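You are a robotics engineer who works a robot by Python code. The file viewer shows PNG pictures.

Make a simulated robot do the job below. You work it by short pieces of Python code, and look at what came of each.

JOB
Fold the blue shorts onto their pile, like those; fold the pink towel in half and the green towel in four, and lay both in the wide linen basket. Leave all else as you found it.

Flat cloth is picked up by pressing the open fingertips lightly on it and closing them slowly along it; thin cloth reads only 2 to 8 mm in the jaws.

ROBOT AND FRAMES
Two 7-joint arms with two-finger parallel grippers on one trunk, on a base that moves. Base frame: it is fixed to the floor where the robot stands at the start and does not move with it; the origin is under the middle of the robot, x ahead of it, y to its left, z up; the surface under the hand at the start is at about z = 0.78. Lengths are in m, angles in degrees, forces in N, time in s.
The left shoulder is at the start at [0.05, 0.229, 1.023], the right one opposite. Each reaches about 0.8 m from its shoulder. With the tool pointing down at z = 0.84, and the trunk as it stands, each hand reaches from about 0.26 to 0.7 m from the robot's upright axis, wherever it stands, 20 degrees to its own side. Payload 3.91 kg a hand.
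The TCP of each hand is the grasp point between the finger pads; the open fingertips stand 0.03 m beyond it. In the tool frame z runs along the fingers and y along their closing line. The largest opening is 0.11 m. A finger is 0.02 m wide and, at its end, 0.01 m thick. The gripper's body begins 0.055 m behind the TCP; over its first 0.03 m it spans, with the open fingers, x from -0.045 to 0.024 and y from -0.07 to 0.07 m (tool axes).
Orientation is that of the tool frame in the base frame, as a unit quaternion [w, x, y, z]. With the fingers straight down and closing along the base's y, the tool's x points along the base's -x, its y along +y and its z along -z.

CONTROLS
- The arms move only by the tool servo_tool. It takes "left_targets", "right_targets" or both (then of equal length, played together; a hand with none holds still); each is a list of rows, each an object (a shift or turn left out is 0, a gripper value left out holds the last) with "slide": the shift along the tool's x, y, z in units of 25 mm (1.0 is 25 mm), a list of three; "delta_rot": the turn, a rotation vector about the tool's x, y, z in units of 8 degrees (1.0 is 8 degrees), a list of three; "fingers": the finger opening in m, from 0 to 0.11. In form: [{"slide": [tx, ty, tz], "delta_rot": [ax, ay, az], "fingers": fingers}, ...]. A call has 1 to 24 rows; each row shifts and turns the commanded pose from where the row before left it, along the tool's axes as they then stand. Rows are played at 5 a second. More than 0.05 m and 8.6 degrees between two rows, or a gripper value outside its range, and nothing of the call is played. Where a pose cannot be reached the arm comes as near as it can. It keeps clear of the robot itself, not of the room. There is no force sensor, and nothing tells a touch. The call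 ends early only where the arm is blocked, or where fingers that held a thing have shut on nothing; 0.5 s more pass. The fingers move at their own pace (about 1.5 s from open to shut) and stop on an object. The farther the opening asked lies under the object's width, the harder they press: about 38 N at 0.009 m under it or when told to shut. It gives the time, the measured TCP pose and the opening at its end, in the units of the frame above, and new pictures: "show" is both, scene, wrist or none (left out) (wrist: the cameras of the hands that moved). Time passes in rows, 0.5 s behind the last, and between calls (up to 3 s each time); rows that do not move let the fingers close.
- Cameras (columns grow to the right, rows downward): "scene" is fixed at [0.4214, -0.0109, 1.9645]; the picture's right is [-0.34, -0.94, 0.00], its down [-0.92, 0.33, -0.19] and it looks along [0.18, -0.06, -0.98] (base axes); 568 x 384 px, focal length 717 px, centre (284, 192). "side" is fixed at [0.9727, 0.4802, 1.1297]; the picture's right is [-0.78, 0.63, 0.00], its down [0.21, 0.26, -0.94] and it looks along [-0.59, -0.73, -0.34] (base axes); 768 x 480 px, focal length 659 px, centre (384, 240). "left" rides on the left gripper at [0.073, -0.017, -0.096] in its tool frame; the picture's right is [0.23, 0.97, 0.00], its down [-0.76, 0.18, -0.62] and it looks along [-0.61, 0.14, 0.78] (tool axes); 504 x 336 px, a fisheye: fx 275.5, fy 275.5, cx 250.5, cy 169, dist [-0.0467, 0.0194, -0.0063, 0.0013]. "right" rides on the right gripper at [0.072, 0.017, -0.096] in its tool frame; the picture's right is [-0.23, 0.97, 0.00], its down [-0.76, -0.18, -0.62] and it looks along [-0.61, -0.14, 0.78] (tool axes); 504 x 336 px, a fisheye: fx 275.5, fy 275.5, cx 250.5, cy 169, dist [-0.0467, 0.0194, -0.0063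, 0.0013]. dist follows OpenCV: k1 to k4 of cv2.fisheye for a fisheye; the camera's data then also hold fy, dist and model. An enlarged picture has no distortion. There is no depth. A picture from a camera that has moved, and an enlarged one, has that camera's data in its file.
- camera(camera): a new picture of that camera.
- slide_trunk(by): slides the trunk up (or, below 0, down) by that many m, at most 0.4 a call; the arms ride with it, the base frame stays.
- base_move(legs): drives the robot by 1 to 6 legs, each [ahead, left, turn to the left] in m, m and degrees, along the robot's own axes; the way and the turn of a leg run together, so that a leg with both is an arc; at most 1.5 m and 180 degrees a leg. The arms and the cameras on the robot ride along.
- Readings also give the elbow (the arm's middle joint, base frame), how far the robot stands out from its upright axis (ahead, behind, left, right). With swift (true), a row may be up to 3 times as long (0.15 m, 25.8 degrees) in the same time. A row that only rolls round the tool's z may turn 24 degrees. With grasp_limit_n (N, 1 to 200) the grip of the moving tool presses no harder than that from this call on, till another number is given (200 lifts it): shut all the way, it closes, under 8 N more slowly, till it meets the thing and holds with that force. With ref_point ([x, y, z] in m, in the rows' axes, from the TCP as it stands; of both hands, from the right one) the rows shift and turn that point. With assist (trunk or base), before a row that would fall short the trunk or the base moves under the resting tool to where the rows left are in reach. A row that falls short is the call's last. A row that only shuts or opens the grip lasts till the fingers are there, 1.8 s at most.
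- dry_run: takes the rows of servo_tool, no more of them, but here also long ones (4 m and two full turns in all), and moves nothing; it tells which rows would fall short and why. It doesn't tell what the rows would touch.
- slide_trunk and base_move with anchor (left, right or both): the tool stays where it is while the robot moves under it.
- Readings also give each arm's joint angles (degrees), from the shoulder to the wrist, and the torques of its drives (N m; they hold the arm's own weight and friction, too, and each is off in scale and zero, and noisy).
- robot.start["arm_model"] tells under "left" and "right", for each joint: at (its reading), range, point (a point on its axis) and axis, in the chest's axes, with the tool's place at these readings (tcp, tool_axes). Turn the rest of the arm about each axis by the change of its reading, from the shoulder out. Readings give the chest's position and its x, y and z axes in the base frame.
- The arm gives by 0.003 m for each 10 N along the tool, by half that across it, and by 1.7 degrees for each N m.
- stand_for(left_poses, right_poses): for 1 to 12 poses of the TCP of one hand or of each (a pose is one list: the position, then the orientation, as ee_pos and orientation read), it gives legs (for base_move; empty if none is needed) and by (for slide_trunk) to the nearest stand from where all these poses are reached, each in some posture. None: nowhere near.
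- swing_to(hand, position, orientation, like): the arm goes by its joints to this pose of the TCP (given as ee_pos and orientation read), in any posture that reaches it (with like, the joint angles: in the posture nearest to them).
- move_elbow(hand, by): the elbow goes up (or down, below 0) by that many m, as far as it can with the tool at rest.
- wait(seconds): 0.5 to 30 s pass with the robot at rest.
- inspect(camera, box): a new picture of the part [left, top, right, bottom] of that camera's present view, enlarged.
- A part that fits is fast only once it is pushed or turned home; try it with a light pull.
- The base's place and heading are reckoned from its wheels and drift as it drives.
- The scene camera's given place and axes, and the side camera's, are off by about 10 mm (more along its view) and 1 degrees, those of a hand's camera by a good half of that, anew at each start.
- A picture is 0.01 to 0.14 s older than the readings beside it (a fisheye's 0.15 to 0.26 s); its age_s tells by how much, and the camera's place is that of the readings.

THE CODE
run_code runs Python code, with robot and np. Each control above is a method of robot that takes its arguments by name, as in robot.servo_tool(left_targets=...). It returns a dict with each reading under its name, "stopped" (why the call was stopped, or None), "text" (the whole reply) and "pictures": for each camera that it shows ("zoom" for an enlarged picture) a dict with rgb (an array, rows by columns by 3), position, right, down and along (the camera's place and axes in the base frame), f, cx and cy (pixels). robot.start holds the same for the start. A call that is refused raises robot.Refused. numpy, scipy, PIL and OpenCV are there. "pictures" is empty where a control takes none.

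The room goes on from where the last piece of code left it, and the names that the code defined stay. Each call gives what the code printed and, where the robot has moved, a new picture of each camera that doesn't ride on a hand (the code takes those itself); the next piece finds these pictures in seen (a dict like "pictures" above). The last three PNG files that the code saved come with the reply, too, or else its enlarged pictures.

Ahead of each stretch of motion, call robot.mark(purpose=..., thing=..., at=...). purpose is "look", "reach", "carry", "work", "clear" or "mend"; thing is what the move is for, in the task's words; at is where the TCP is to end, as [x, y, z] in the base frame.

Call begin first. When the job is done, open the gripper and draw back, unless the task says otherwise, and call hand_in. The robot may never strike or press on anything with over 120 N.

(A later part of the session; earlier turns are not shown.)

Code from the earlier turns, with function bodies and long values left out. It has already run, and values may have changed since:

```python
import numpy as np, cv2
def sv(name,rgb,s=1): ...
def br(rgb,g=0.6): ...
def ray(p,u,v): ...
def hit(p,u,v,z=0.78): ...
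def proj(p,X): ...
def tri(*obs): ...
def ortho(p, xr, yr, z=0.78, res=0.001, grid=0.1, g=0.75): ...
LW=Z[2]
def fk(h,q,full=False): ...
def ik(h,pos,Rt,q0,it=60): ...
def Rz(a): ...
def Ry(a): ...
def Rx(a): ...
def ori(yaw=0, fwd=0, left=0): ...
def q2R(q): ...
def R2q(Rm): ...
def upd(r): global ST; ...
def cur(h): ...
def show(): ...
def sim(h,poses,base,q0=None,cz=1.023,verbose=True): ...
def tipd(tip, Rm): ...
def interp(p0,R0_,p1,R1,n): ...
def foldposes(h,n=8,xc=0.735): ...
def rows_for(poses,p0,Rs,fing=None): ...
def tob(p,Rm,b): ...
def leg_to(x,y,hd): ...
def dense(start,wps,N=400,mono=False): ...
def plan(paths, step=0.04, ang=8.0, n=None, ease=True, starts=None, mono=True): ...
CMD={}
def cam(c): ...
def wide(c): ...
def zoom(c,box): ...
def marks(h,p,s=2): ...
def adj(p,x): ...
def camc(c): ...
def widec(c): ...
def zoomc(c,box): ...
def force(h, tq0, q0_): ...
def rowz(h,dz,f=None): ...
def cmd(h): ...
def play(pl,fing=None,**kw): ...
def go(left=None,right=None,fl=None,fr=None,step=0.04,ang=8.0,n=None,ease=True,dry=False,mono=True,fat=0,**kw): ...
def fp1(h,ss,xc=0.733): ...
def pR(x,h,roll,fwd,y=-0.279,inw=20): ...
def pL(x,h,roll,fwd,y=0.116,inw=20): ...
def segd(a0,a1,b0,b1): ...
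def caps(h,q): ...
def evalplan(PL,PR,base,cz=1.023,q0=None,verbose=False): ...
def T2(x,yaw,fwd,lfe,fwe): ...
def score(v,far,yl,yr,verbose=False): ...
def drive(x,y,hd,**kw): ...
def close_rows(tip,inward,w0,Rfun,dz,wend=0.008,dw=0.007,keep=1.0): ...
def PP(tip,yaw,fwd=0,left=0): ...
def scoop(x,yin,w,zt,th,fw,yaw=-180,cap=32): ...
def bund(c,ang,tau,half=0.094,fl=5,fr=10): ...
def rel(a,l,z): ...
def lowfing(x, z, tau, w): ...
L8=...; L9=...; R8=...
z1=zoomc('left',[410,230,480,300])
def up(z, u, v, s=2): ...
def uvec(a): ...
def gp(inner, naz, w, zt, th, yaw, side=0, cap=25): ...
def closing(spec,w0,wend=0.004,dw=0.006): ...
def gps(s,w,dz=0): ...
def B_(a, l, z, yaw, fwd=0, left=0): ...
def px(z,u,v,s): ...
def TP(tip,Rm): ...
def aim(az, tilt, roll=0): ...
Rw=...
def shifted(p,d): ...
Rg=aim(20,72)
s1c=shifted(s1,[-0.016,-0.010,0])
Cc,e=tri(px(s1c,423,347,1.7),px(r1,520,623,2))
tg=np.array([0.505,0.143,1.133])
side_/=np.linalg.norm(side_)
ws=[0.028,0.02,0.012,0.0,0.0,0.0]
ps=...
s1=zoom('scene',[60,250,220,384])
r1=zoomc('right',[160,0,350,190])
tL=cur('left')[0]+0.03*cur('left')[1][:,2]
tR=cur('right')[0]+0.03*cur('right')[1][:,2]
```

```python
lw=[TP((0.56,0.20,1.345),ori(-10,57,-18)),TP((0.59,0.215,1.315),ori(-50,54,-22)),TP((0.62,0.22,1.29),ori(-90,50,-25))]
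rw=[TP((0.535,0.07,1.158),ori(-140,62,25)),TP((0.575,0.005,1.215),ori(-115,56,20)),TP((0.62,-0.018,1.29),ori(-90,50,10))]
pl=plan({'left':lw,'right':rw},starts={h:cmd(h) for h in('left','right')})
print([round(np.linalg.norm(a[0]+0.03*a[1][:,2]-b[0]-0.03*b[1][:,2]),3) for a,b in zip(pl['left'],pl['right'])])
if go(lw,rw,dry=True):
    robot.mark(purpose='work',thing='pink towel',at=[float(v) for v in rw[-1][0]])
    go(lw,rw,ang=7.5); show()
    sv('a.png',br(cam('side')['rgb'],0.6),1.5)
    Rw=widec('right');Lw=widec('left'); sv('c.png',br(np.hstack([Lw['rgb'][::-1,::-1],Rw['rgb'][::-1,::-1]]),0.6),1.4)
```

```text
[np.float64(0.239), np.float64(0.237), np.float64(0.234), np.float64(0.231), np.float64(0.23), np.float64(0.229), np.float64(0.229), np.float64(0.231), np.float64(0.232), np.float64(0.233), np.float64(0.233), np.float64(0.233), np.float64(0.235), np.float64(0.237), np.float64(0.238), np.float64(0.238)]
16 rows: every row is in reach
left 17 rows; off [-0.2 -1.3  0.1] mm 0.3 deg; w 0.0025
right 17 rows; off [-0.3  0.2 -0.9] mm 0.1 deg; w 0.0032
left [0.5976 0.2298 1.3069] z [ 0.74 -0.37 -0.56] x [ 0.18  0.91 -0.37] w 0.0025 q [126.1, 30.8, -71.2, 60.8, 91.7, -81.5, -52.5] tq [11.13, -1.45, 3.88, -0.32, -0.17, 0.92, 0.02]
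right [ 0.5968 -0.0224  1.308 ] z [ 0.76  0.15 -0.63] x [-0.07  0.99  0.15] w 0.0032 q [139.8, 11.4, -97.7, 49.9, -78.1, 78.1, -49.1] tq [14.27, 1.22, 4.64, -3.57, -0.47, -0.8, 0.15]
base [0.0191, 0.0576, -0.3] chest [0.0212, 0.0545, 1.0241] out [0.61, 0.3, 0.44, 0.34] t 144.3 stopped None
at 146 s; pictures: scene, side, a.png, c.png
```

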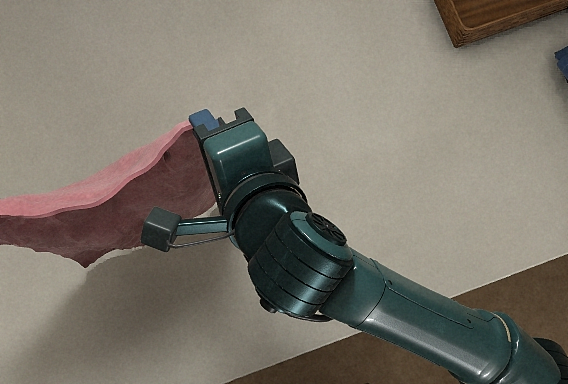

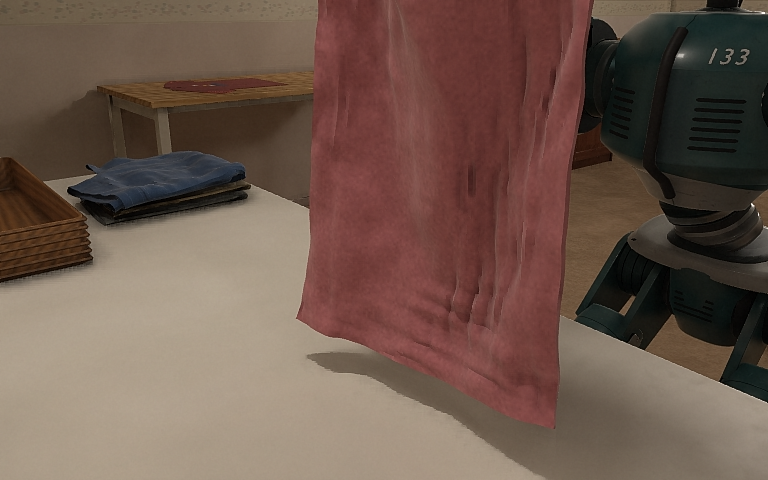

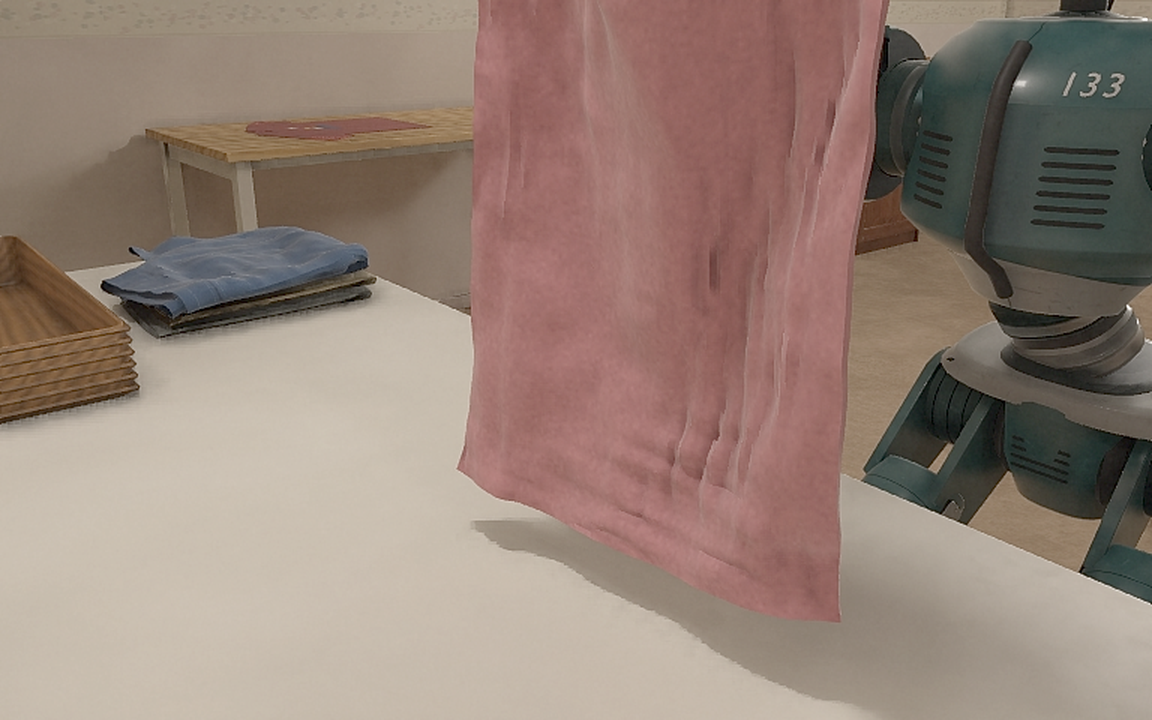

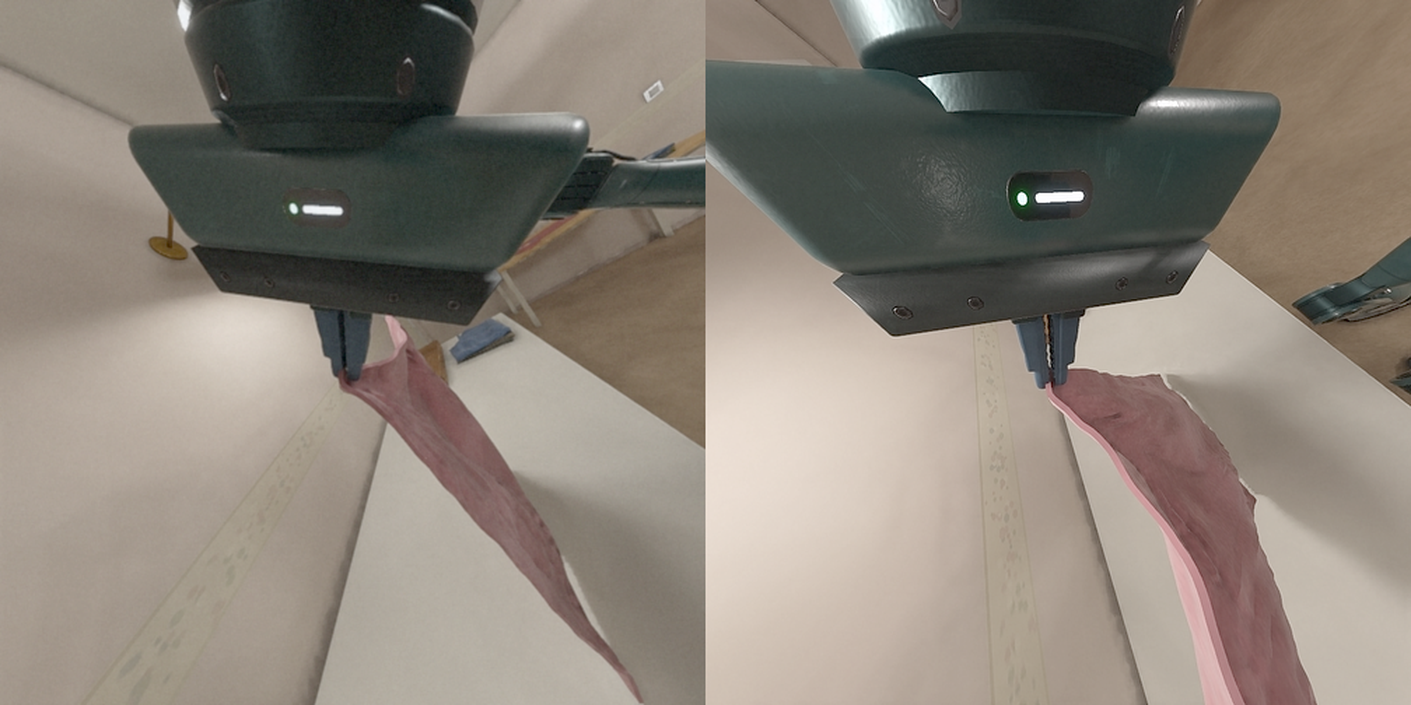

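```python
Dn=cam('side');Sn=cam('scene'); Snc=shifted(Sn,[-0.016,-0.010,0])
for uv in[(297,319),(556,428)]:
    d=ray(Dn,*uv);o=Dn['position']
    for x in(0.60,0.62): print(uv,(o+d*(x-o[0])/d[0]).round(3))
print(tri((Dn,556,428),(Snc,86,267)))
print(tri((Dn,297,319),up(Rw,1160-705.6,373,1.4)))
print(tri((Snc,86,267),up(Rw,1255-705.6,512,1.4)))
# fingertips in the side view are hidden; check the side camera on the table edge
print(hit(Dn,300,205,0.78),hit(Dn,700,372,0.78))
```

```text
(297, 319) [ 0.6  -0.15  0.77]
(297, 319) [ 0.62  -0.116  0.789]
(556, 428) [0.6   0.229 0.823]
(556, 428) [0.62  0.243 0.84 ]
(array([0.6062, 0.2375, 0.8303]), array([0.0033, 0.0033]))
(array([ 0.6427, -0.0659,  0.814 ]), array([0.0063, 0.0063]))
(array([0.5993, 0.218 , 0.9267]), array([0.0118, 0.0118]))
[ 0.35516859 -0.53287844  0.78      ] [0.35700602 0.22687934 0.78      ]
at 148 s; pictures: none, as the robot has not moved
```

```python
def two(x,z,fw,yl=0.226,yr=-0.029,ll=-25,lr=8,yawl=-90,yawr=-90):
    return TP((x,yl,z),ori(yawl,fw,ll)),TP((x,yr,z),ori(yawr,fw,lr))
seq=[two(0.68,1.275,60,0.224,-0.026),two(0.645,1.235,55),two(0.54,1.135,40),two(0.425,1.03,20)]
lw=[s[0] for s in seq];rw=[s[1] for s in seq]
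if go(lw,rw,dry=True,step=0.022):
    robot.mark(purpose='work',thing='pink towel',at=[float(v) for v in rw[-1][0]])
    go(lw,rw,step=0.022); show()
    sv('a.png',ortho(shifted(zoom('scene',[40,100,340,384]),[-0.016,-0.010,0]),(0.36,0.8),(-0.15,0.35),z=0.785,res=0.0006,grid=0.05,g=0.6))
    sv('b.png',br(cam('side')['rgb'],0.6),1.5)
```

```text
20 rows: every row is in reach
left 20 rows; off [ 0.8 -0.4  0.5] mm 0.2 deg; w 0.0025
right 20 rows; off [-0.3 -0.4  0.3] mm 0.1 deg; w 0.0032
left [0.4159 0.238  1.0559] z [ 0.33 -0.41 -0.85] x [ 0.08  0.91 -0.41] w 0.0025 q [110.1, 63.5, -73.1, 119.6, 110.5, -83.5, -27.2] tq [7.64, -1.9, 4.52, -1.82, -0.02, 0.36, 0.09]
right [ 0.4145 -0.0335  1.0582] z [ 0.34  0.14 -0.93] x [-0.03  0.99  0.13] w 0.0032 q [138.4, 35.5, -103.3, 113.2, -65.2, 77.2, -15.5] tq [10.15, -1.5, 6.49, -4.51, -0.21, -0.17, 0.12]
base [0.0191, 0.0576, -0.3] chest [0.0213, 0.0545, 1.0248] out [0.43, 0.3, 0.56, 0.46] t 152.4 stopped None
at 154 s; pictures: scene, side, a.png, b.png
```

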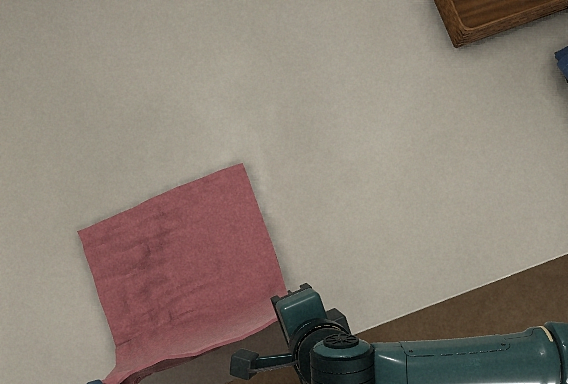

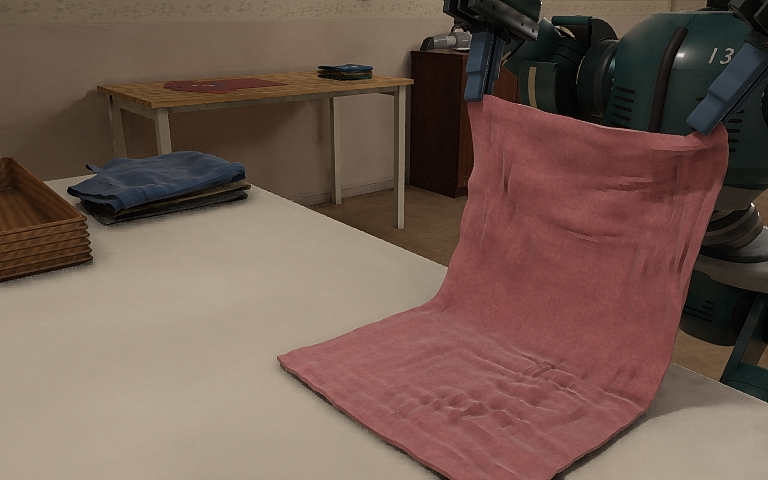

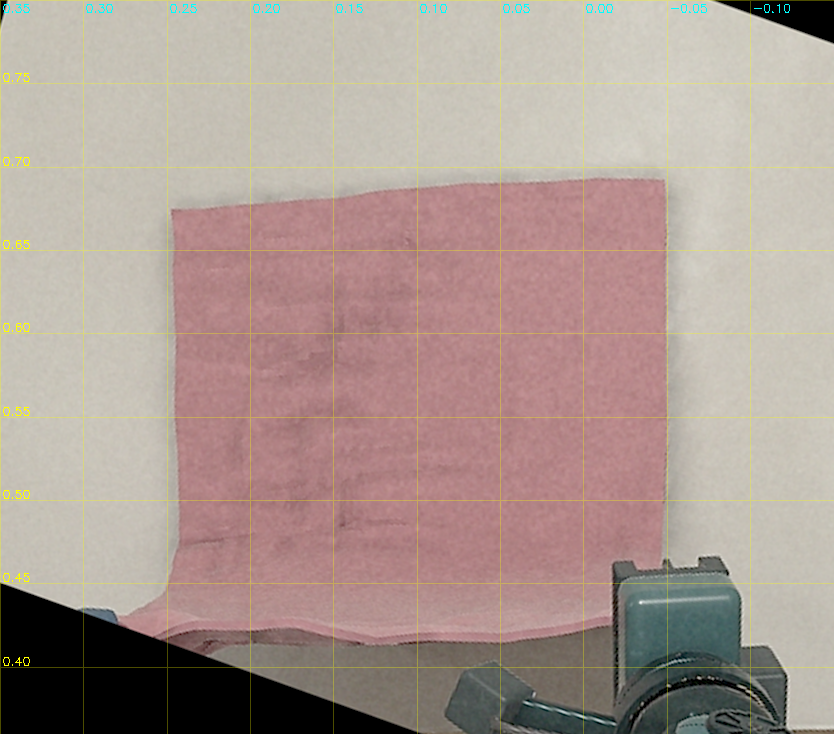

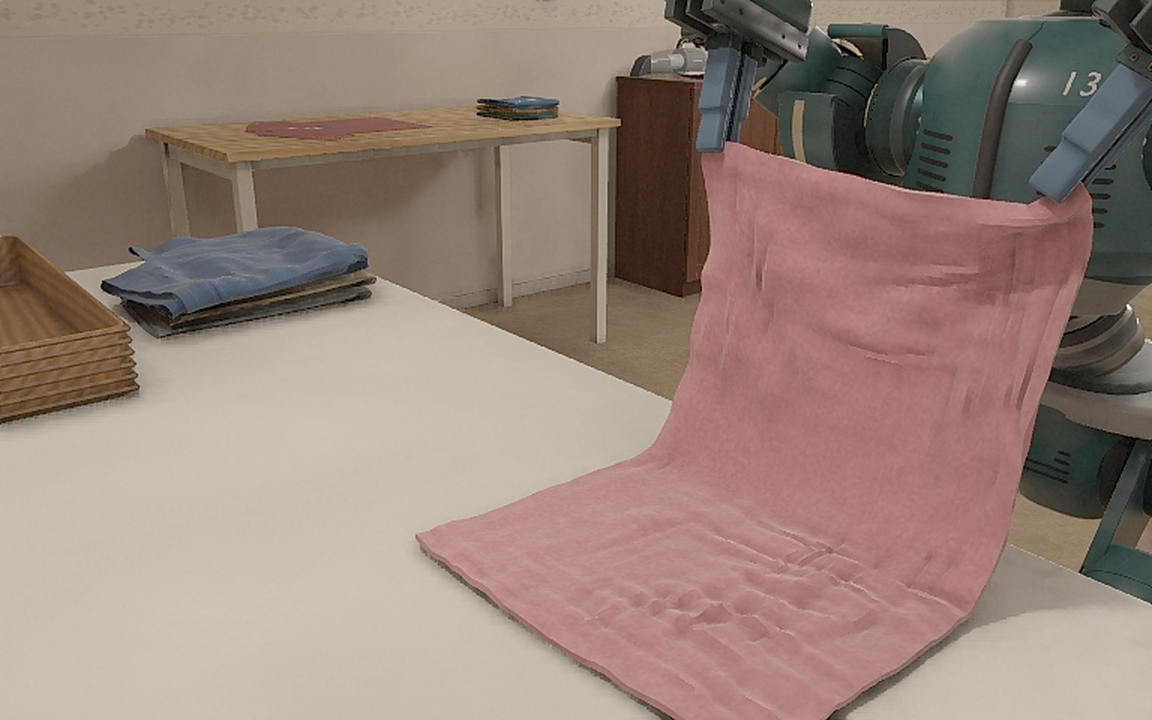

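```python
def two2(xl,xr,z,fw,yl=0.224,yr=-0.033,ll=-25,lr=12):
    return TP((xl,yl,z),ori(-90,fw,ll)),TP((xr,yr,z),ori(-90,fw,lr))
seq=[two2(0.475,0.48,1.0,14,0.225,-0.03),two2(0.545,0.557,0.925,6)]
lw=[s[0] for s in seq];rw=[s[1] for s in seq]
robot.mark(purpose='work',thing='pink towel',at=[0.69,-0.04,0.826])
go(lw,rw,step=0.025)
drive(0.115,0.085,0,anchor='both'); show()
seq=[two2(0.60,0.617,0.865,-3),two2(0.638,0.659,0.823,-10),two2(0.659,0.681,0.800,-14)]
lw=[s[0] for s in seq];rw=[s[1] for s in seq]
if go(lw,rw,dry=True,step=0.022):
    go(lw,rw,step=0.022); show()
    sv('a.png',ortho(shifted(zoom('scene',[40,100,340,384]),[-0.016,-0.010,0]),(0.36,0.8),(-0.15,0.35),z=0.785,res=0.0006,grid=0.05,g=0.6))
    sv('b.png',br(zoom('side',[200,200,720,480])['rgb'],0.6),1.5)
    La=camc('left');Ra=camc('right'); sv('c.png',br(np.hstack([La['rgb'][::-1,::-1],Ra['rgb'][::-1,::-1]]),0.6),1.4)
```

```text
left 9 rows; off [ 0.3 -0.9  0.1] mm 0.2 deg; w 0.0025
right 9 rows; off [-0.5 -0.5 -0.5] mm 0.4 deg; w 0.0032
left [0.5437 0.2352 0.9523] z [ 0.1  -0.42 -0.9 ] x [ 0.02  0.91 -0.42] w 0.0025 q [98.3, 56.3, -81.0, 113.5, 108.2, -78.0, -31.0] tq [9.65, -0.59, 5.24, -0.91, 0.21, 0.21, 0.09]
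right [ 0.5545 -0.0409  0.9542] z [ 0.1   0.21 -0.97] x [-0.01  0.98  0.2 ] w 0.0032 q [122.9, 40.4, -109.3, 107.8, -65.4, 72.4, -28.1] tq [12.67, -2.1, 7.51, -3.06, 0.0, -0.2, 0.06]
base [0.1163, 0.0804, -0.2] chest [0.1185, 0.0812, 1.024] out [0.49, 0.3, 0.54, 0.48] t 159.0 stopped None
10 rows: every row is in reach
left 10 rows; off [-0.   0.1  0.3] mm 0.2 deg; w 0.0025
right 10 rows; off [-0.3  0.1 -0.4] mm 0.3 deg; w 0.0032
left [0.666  0.2367 0.8266] z [-0.23 -0.42 -0.88] x [-0.05  0.91 -0.42] w 0.0025 q [84.5, 31.7, -86.1, 62.7, 113.9, -88.0, -59.7] tq [14.12, 0.29, 4.93, 0.36, 0.39, -0.09, 0.12]
right [ 0.6879 -0.0391  0.8281] z [-0.24  0.21 -0.95] x [0.03 0.98 0.21] w 0.0032 q [96.1, 15.8, -109.2, 49.8, -56.5, 86.4, -60.6] tq [18.95, -0.06, 5.87, -1.88, 0.14, -0.01, 0.09]
base [0.1164, 0.0805, -0.2] chest [0.1183, 0.081, 1.0268] out [0.67, 0.3, 0.44, 0.36] t 162.3 stopped None
at 162 s; pictures: scene, side, a.png, b.png, c.png
```

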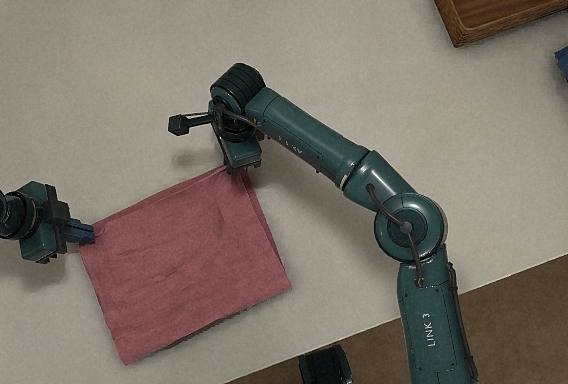

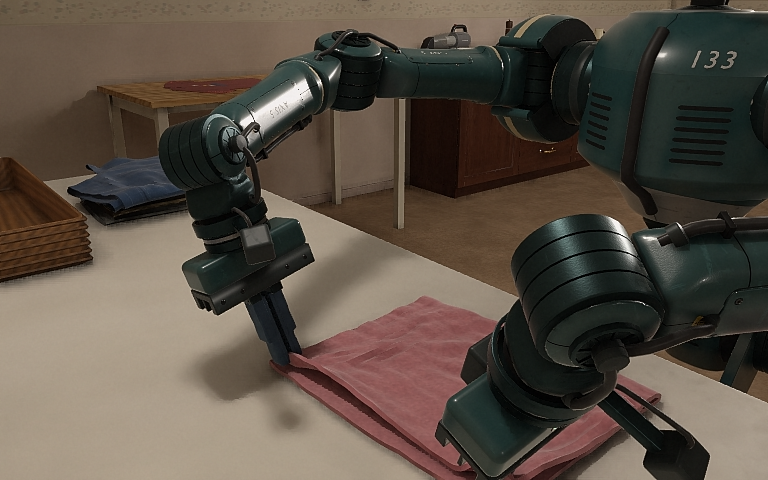

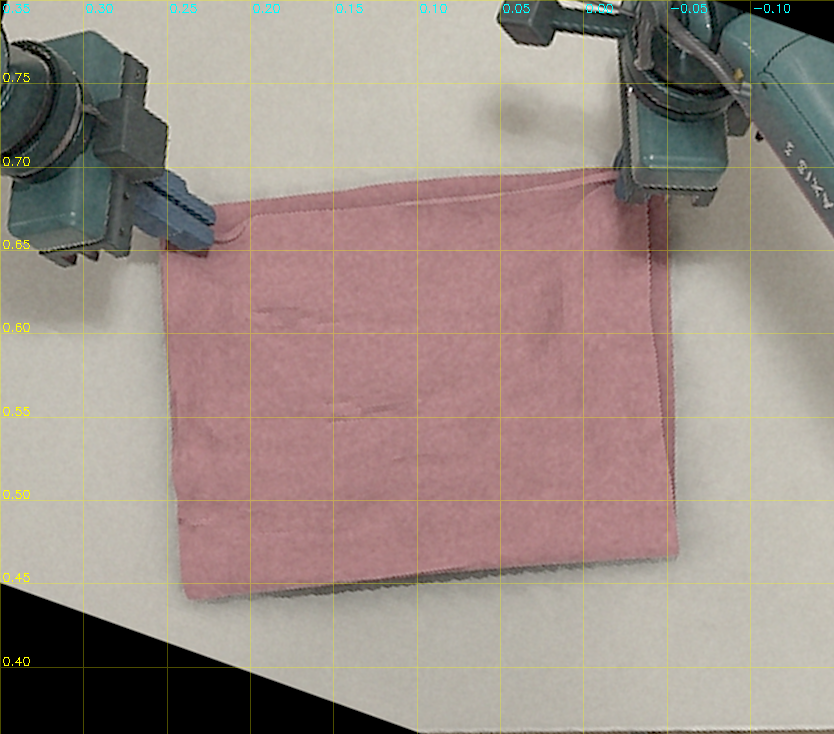

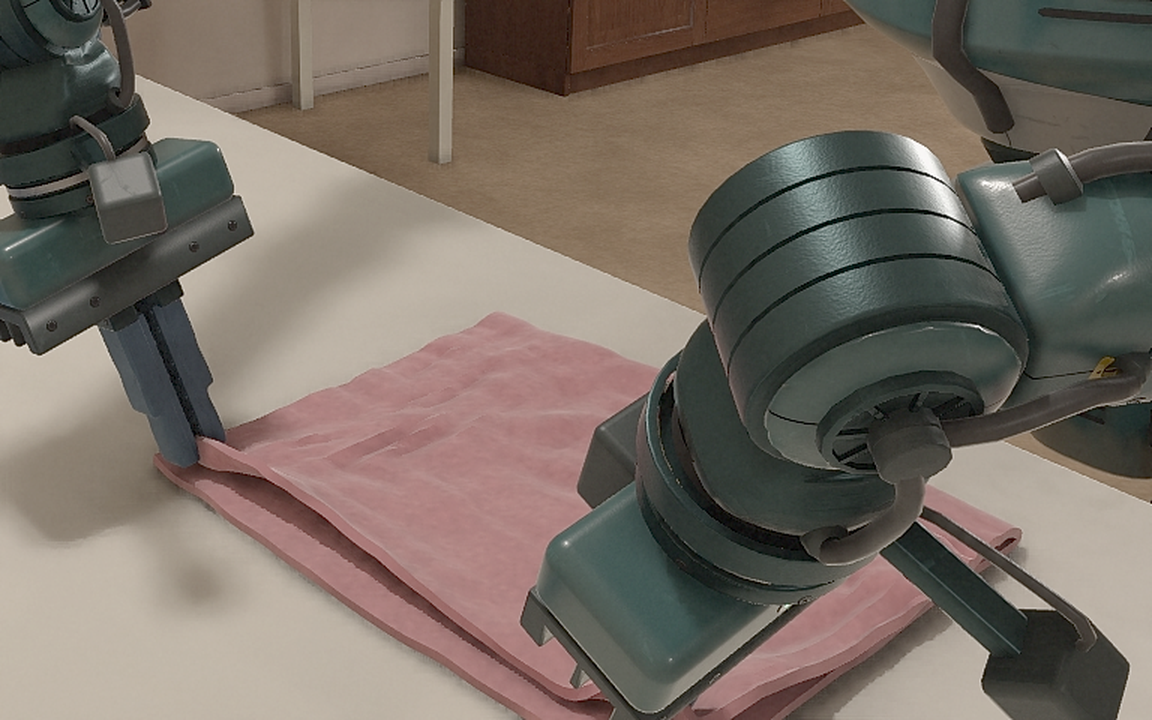

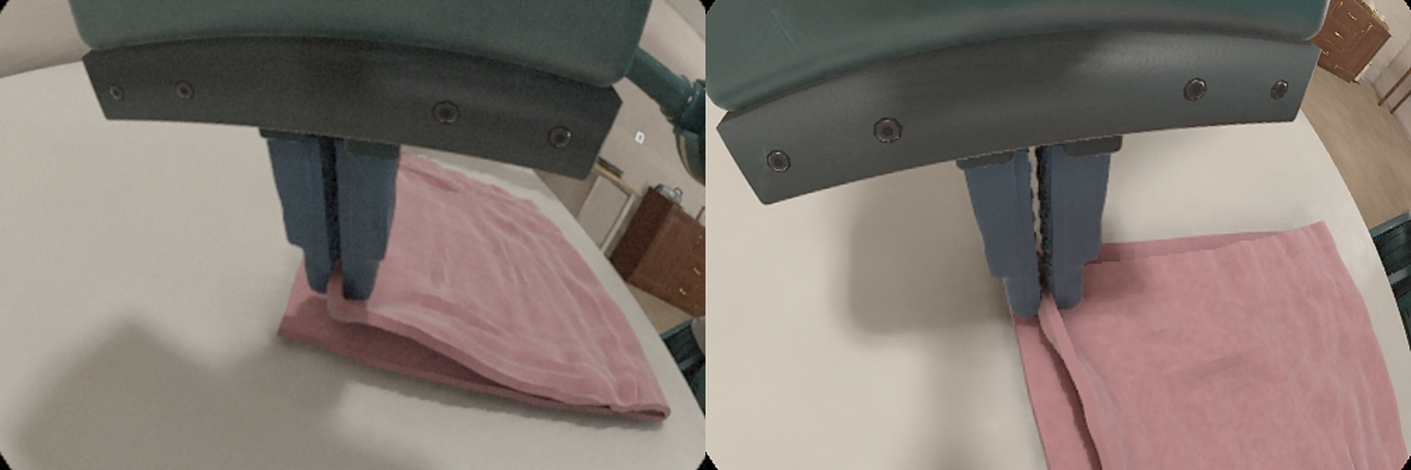

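```python
print('far leg foot',hit(*up(L9,168,358),0.0))
for z in(0.76,0.78,0.80,0.82):
    print(z,'near corner',hit(*up(L9,222,330),z).round(3),'far corner',hit(*up(z1,327,438,1.5),z).round(3),'green',hit(*up(z1,440,490,1.5),z).round(3),'lilac',hit(*up(z1,578,595,1.5),z).round(3),hit(*up(z1,485,510,1.5),z).round(3))
print('sock toe',tri(up(R8,117,549),up(LW,68,398)))
print('wicker rim corner',tri(up(R8,163,457),up(LW,118,306)))
print('wicker foot',hit(*up(R8,178,469),0.79),hit(*up(R8,45,516),0.79))
print('white rim ray',[hit(*up(z1,430,315,1.5),z).round(2) for z in(0.86,0.88,0.9,0.92)])
Lc8=ortho(R8,(0.3,1.3),(0.7,2.5),z=0.79,res=0.002); sv('a.png',np.vstack([Lc8,ortho(L8,(0.3,1.3),(0.7,2.5),z=0.79,res=0.002)]))
```

```text
far leg foot [0.51443477 2.15126704 0.        ]
0.76 near corner [0.474 0.985 0.76 ] far corner [0.47  2.237 0.76 ] green [0.507 1.961 0.76 ] lilac [0.516 1.589 0.76 ] [0.52  1.869 0.76 ]
0.78 near corner [0.467 0.954 0.78 ] far corner [0.463 2.13  0.78 ] green [0.498 1.871 0.78 ] lilac [0.506 1.522 0.78 ] [0.51  1.784 0.78 ]
0.8 near corner [0.46  0.924 0.8  ] far corner [0.456 2.022 0.8  ] green [0.489 1.78  0.8  ] lilac [0.497 1.454 0.8  ] [0.5   1.699 0.8  ]
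0.82 near corner [0.453 0.893 0.82 ] far corner [0.449 1.914 0.82 ] green [0.48  1.689 0.82 ] lilac [0.487 1.386 0.82 ] [0.49  1.614 0.82 ]
sock toe (array([0.6599, 0.9547, 0.8263]), array([0.0102, 0.0102]))
wicker rim corner (array([0.8538, 1.0295, 0.9066]), array([0.0103, 0.0103]))
wicker foot [1.09466422 1.4646766  0.79      ] [0.86442588 1.60832121 0.79      ]
white rim ray [array([0.59, 2.23, 0.86]), array([0.57, 2.07, 0.88]), array([0.55, 1.92, 0.9 ]), array([0.53, 1.76, 0.92])]
at 162 s; pictures: a.png
```

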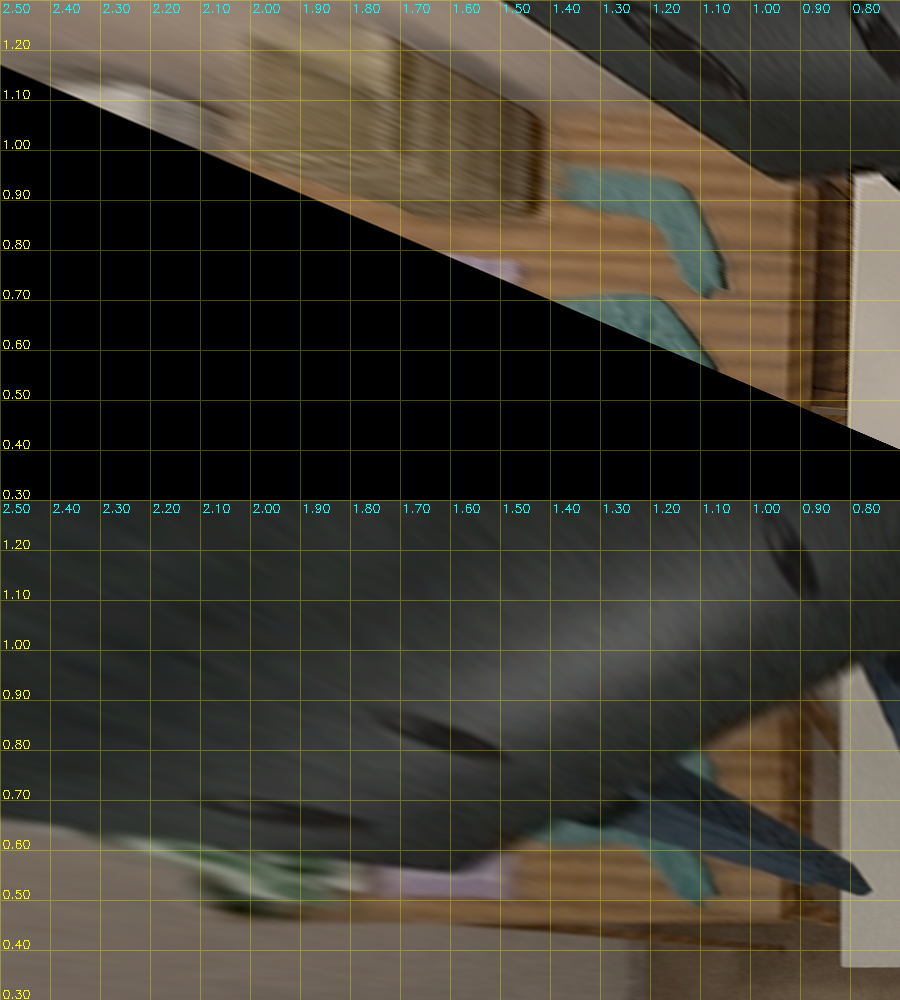

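```python
sL=dict(inner=(0.478,0.217),naz=185,zt=0.776,th=0.005,yaw=-85,side=-6)
sR=dict(inner=(0.499,-0.031),naz=185,zt=0.780,th=0.005,yaw=-85,side=4)
print(gps(sL,0.05)[1][:,2],gps(sR,0.05)[1][:,2])
a=two2(0.673,0.695,0.809,-12)
robot.mark(purpose='clear',thing='pink towel',at=[float(v) for v in a[1][0]])
go([a[0]],[a[1]],n=3,ease=False,fl=lambda s:0.014+0.018*s,fr=lambda s:0.014+0.018*s)
b=two2(0.665,0.685,0.85,-8,0.228,-0.038,-20,10); c=two2(0.55,0.57,0.87,0,0.222,-0.035,-12,6)
lw=[b[0],c[0],gps(sL,0.05,0.05)];rw=[b[1],c[1],gps(sR,0.05,0.05)]
if go(lw,rw,dry=True):
    robot.mark(purpose='reach',thing='pink towel',at=[float(v) for v in gps(sR,0.05)[0]])
    go(lw,rw,fl=0.05,fr=0.05,step=0.03); show()
    La=widec('left');Ra=widec('right')
    sv('a.png',np.hstack([ortho(La,(0.38,0.75),(-0.1,0.3),z=0.785,res=0.0007,grid=0.05,g=0.6),ortho(Ra,(0.38,0.75),(-0.1,0.3),z=0.785,res=0.0007,grid=0.05,g=0.6)]))
    sv('b.png',br(zoom('side',[200,200,720,480])['rgb'],0.6),1.5)
```

```text
[ 0.09601705 -0.09652734 -0.99068824] [ 0.08109296  0.07711765 -0.99371867]
left 3 rows; off [0.3 0.  0.1] mm 0.1 deg; w 0.0318
right 3 rows; off [ 0.4 -0.5  0.4] mm 0.2 deg; w 0.0318
9 rows: every row is in reach
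left 11 rows; off [-0.4 -0.6 -0.5] mm 0.1 deg; w 0.0498
right 11 rows; off [-0.1 -0.4 -0. ] mm 0.3 deg; w 0.0498
left [0.4499 0.2171 0.8591] z [ 0.1  -0.09 -0.99] x [-0.08  0.99 -0.1 ] w 0.0498 q [98.6, 49.7, -93.7, 134.4, 90.9, -82.2, -0.1] tq [8.18, -0.7, 4.37, -0.87, -0.03, 0.06, 0.01]
right [ 0.4717 -0.0359  0.8633] z [ 0.08  0.08 -0.99] x [-0.09  0.99  0.07] w 0.0498 q [120.7, 38.4, -117.1, 127.2, -78.4, 65.7, -13.4] tq [11.53, -1.31, 6.79, -2.57, 0.02, -0.03, 0.02]
base [0.1164, 0.0804, -0.2] chest [0.1184, 0.0807, 1.0238] out [0.41, 0.3, 0.51, 0.48] t 166.0 stopped None
at 166 s; pictures: scene, side, a.png, b.png
```

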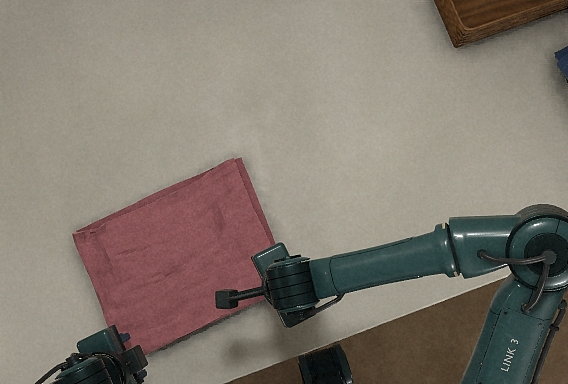

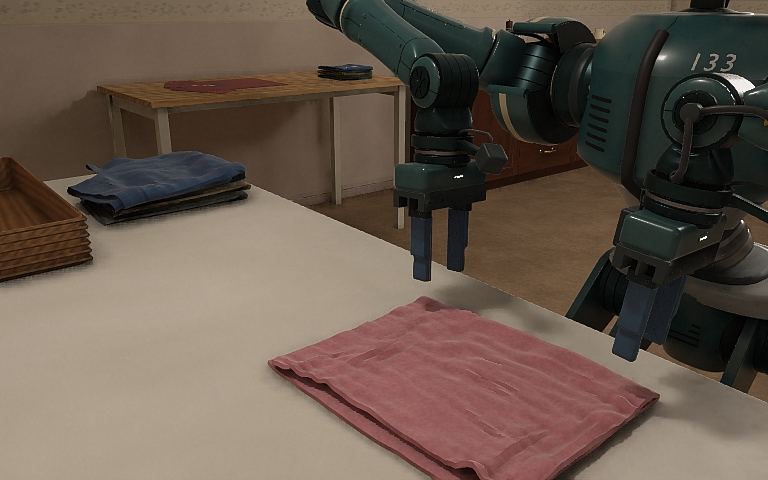

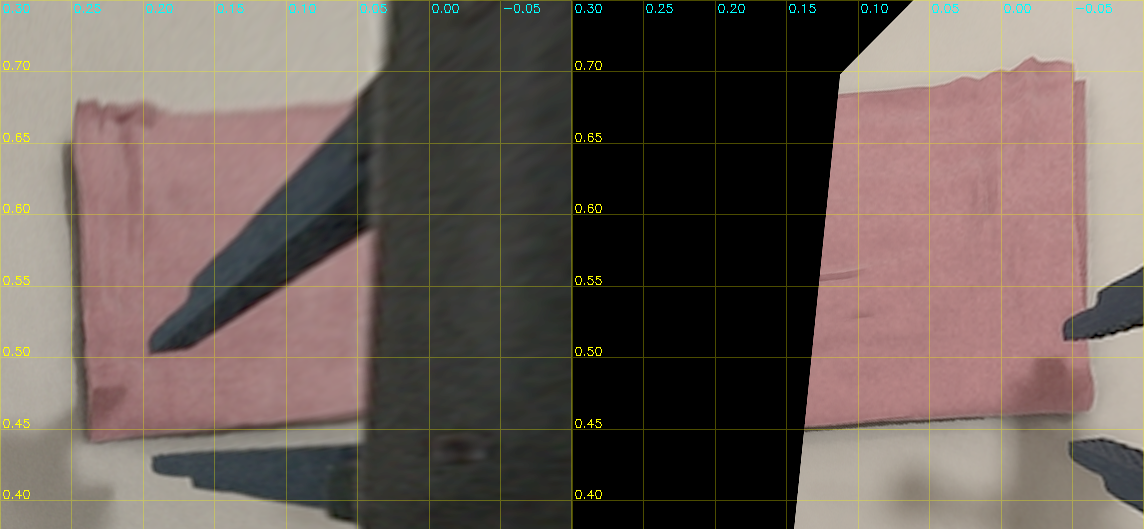

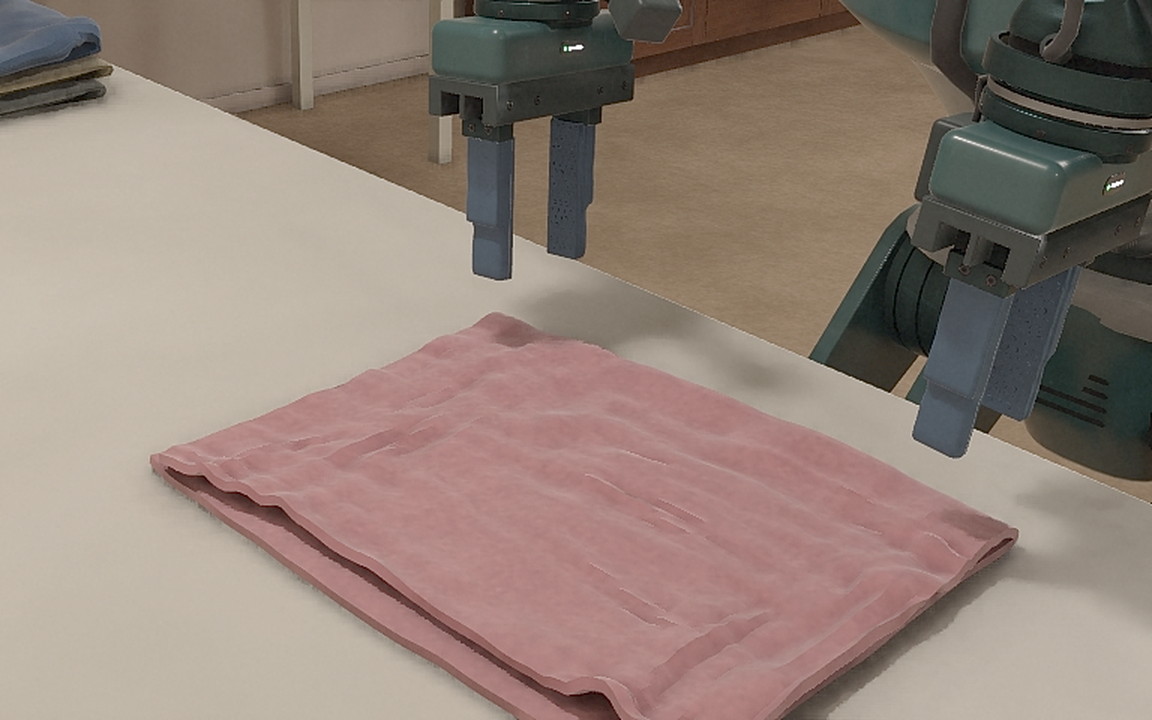

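```python
sL['inner']=(0.477,0.204); sR['inner']=(0.494,-0.026)
robot.mark(purpose='reach',thing='pink towel',at=[float(v) for v in gps(sR,0.046)[0]])
go([gps(sL,0.046)],[gps(sR,0.046)],fl=0.046,fr=0.046,step=0.014)
def trim(spec,want=0.0035):
    for h,s in spec.items():
        off=cur(h)[0][2]-cmd(h)[0][2]; s['zt']+=float(np.clip(off-want,-0.004,0.006)); print(h,'pressed',round(off,4),'zt',round(s['zt'],4))
trim({'left':sL,'right':sR})
closing({'left':sL,'right':sR},0.046,wend=0.006); show()
La=camc('left');Ra=camc('right'); sv('c.png',br(np.hstack([La['rgb'][::-1,::-1],Ra['rgb'][::-1,::-1]]),0.6),1.4)
sv('b.png',br(zoom('side',[200,200,720,480])['rgb'],0.6),1.5)
```

```text
left 6 rows; off [ 0.2 -0.2  3.5] mm 0.3 deg; w 0.0457
right 6 rows; off [ 0.3 -0.2  3.2] mm 0.5 deg; w 0.0457
left pressed 0.0035 zt 0.776
right pressed 0.0032 zt 0.7797
left 9 rows; off [-1.5 -1.7  4.1] mm 0.5 deg; w 0.007
right 9 rows; off [-1.2  0.4  4. ] mm 0.4 deg; w 0.0067
left [0.4646 0.2045 0.8125] z [ 0.27 -0.09 -0.96] x [-0.06  0.99 -0.1 ] w 0.007 q [92.6, 46.2, -99.7, 136.8, 69.4, -79.0, 7.6] tq [6.64, 0.34, 2.74, -0.62, -0.11, -0.22, 0.03]
right [ 0.4824 -0.0286  0.8159] z [ 0.26  0.1  -0.96] x [-0.1   0.99  0.07] w 0.0067 q [116.2, 35.4, -123.1, 131.5, -101.7, 58.5, 1.1] tq [8.37, -1.18, 3.62, -1.14, -0.13, 0.05, 0.11]
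base [0.1164, 0.0804, -0.2] chest [0.1172, 0.0808, 1.0239] out [0.41, 0.3, 0.5, 0.46] t 169.4 stopped None
at 169 s; pictures: scene, side, c.png, b.png
```

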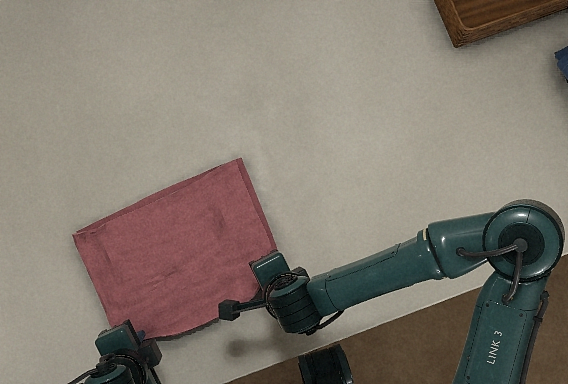

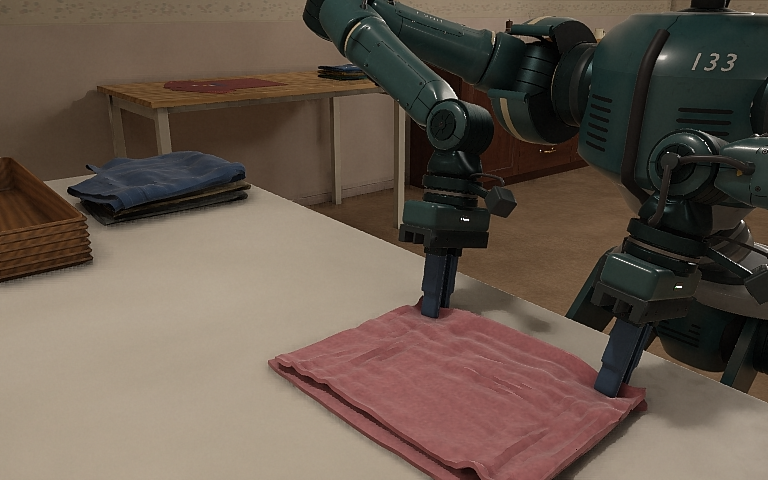

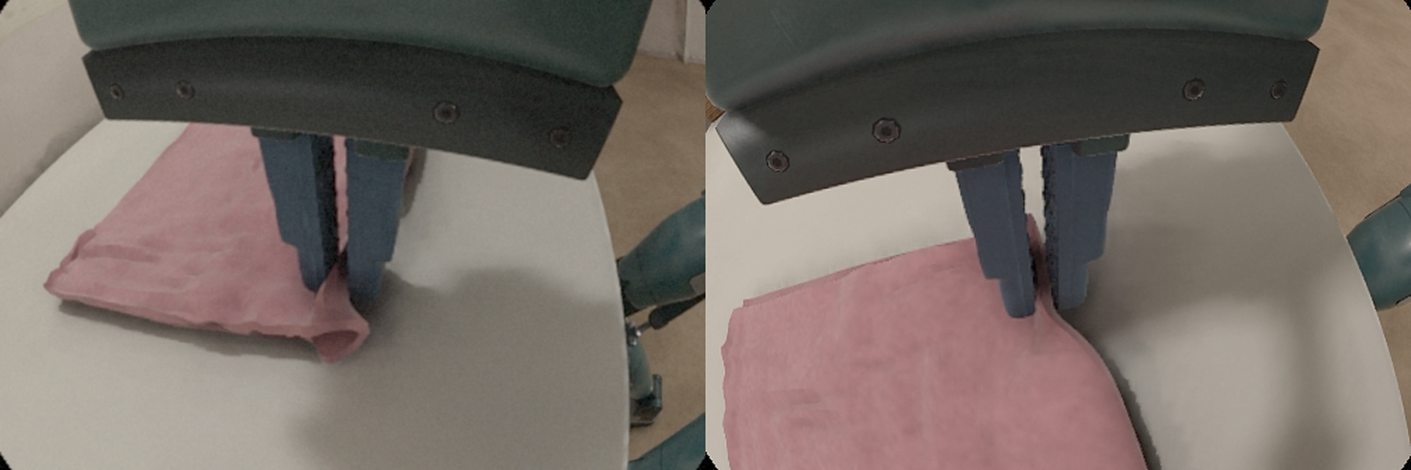

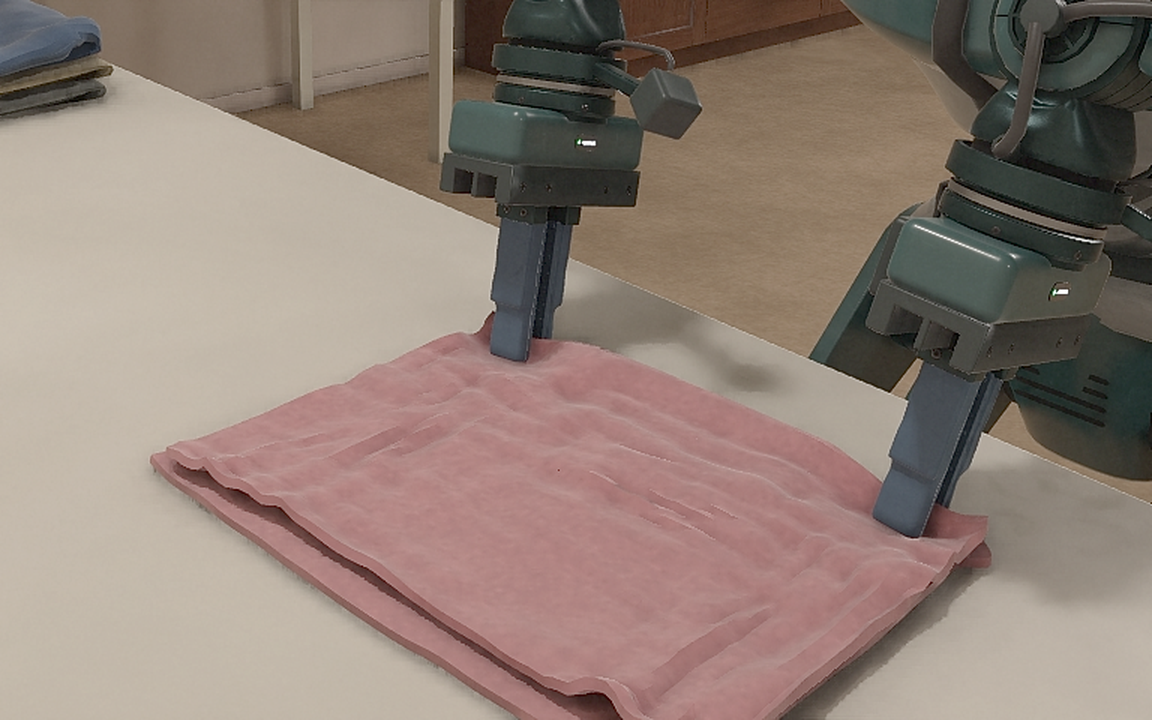

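```python
def hold(xl,xr,z,fw,yl=0.199,yr=-0.032,yaw=-90,ll=-5,lr=5):
    return TP((xl,yl,z),ori(yaw,fw,ll)),TP((xr,yr,z),ori(yaw,fw,lr))
seq=[hold(0.52,0.533,0.88,18,0.201,-0.029,-86),hold(0.585,0.592,1.0,24,0.2,-0.031,-88),hold(0.63,0.63,1.15,32)]
lw=[s[0] for s in seq];rw=[s[1] for s in seq]
if go(lw,rw,dry=True,step=0.028):
    robot.mark(purpose='carry',thing='pink towel',at=[0.56,2.04,1.175])
    go(lw,rw,step=0.028); sv('b.png',br(cam('side')['rgb'],0.6),1.2)
    r=upd(robot.base_move(legs=[[-0.08,0.45,0],[0,1.4,0]])); CMD.clear(); show()
    La=widec('left');Ra=widec('right'); sv('c.png',br(La['rgb'][::-1,::-1],0.7),2); sv('a.png',br(Ra['rgb'][::-1,::-1],0.7),2)
```

```text
16 rows: every row is in reach
left 16 rows; off [-0.2 -0.7 -0. ] mm 0.2 deg; w 0.006
right 16 rows; off [ 0.9 -1.2 -0.2] mm 0.2 deg; w 0.0047
left [0.5472 2.0639 1.1751] z [ 0.53 -0.09 -0.84] x [ 0.03  1.   -0.09] w 0.006 q [125.3, 30.5, -79.8, 85.8, 94.6, -98.3, -32.0] tq [10.47, -0.56, 4.5, -1.92, -0.36, 0.35, 0.06]
right [0.5467 1.8277 1.175 ] z [ 0.53  0.08 -0.85] x [-0.02  1.    0.08] w 0.0047 q [140.8, 28.6, -103.0, 84.7, -70.3, 84.1, -35.3] tq [12.28, -1.02, 6.28, -4.67, -0.47, -0.51, 0.07]
base [0.0509, 1.9442, -0.7] chest [0.0507, 1.9465, 1.0232] out [0.53, 0.3, 0.43, 0.43] t 190.7 stopped None
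at 191 s; pictures: scene, side, b.png, c.png, a.png
```

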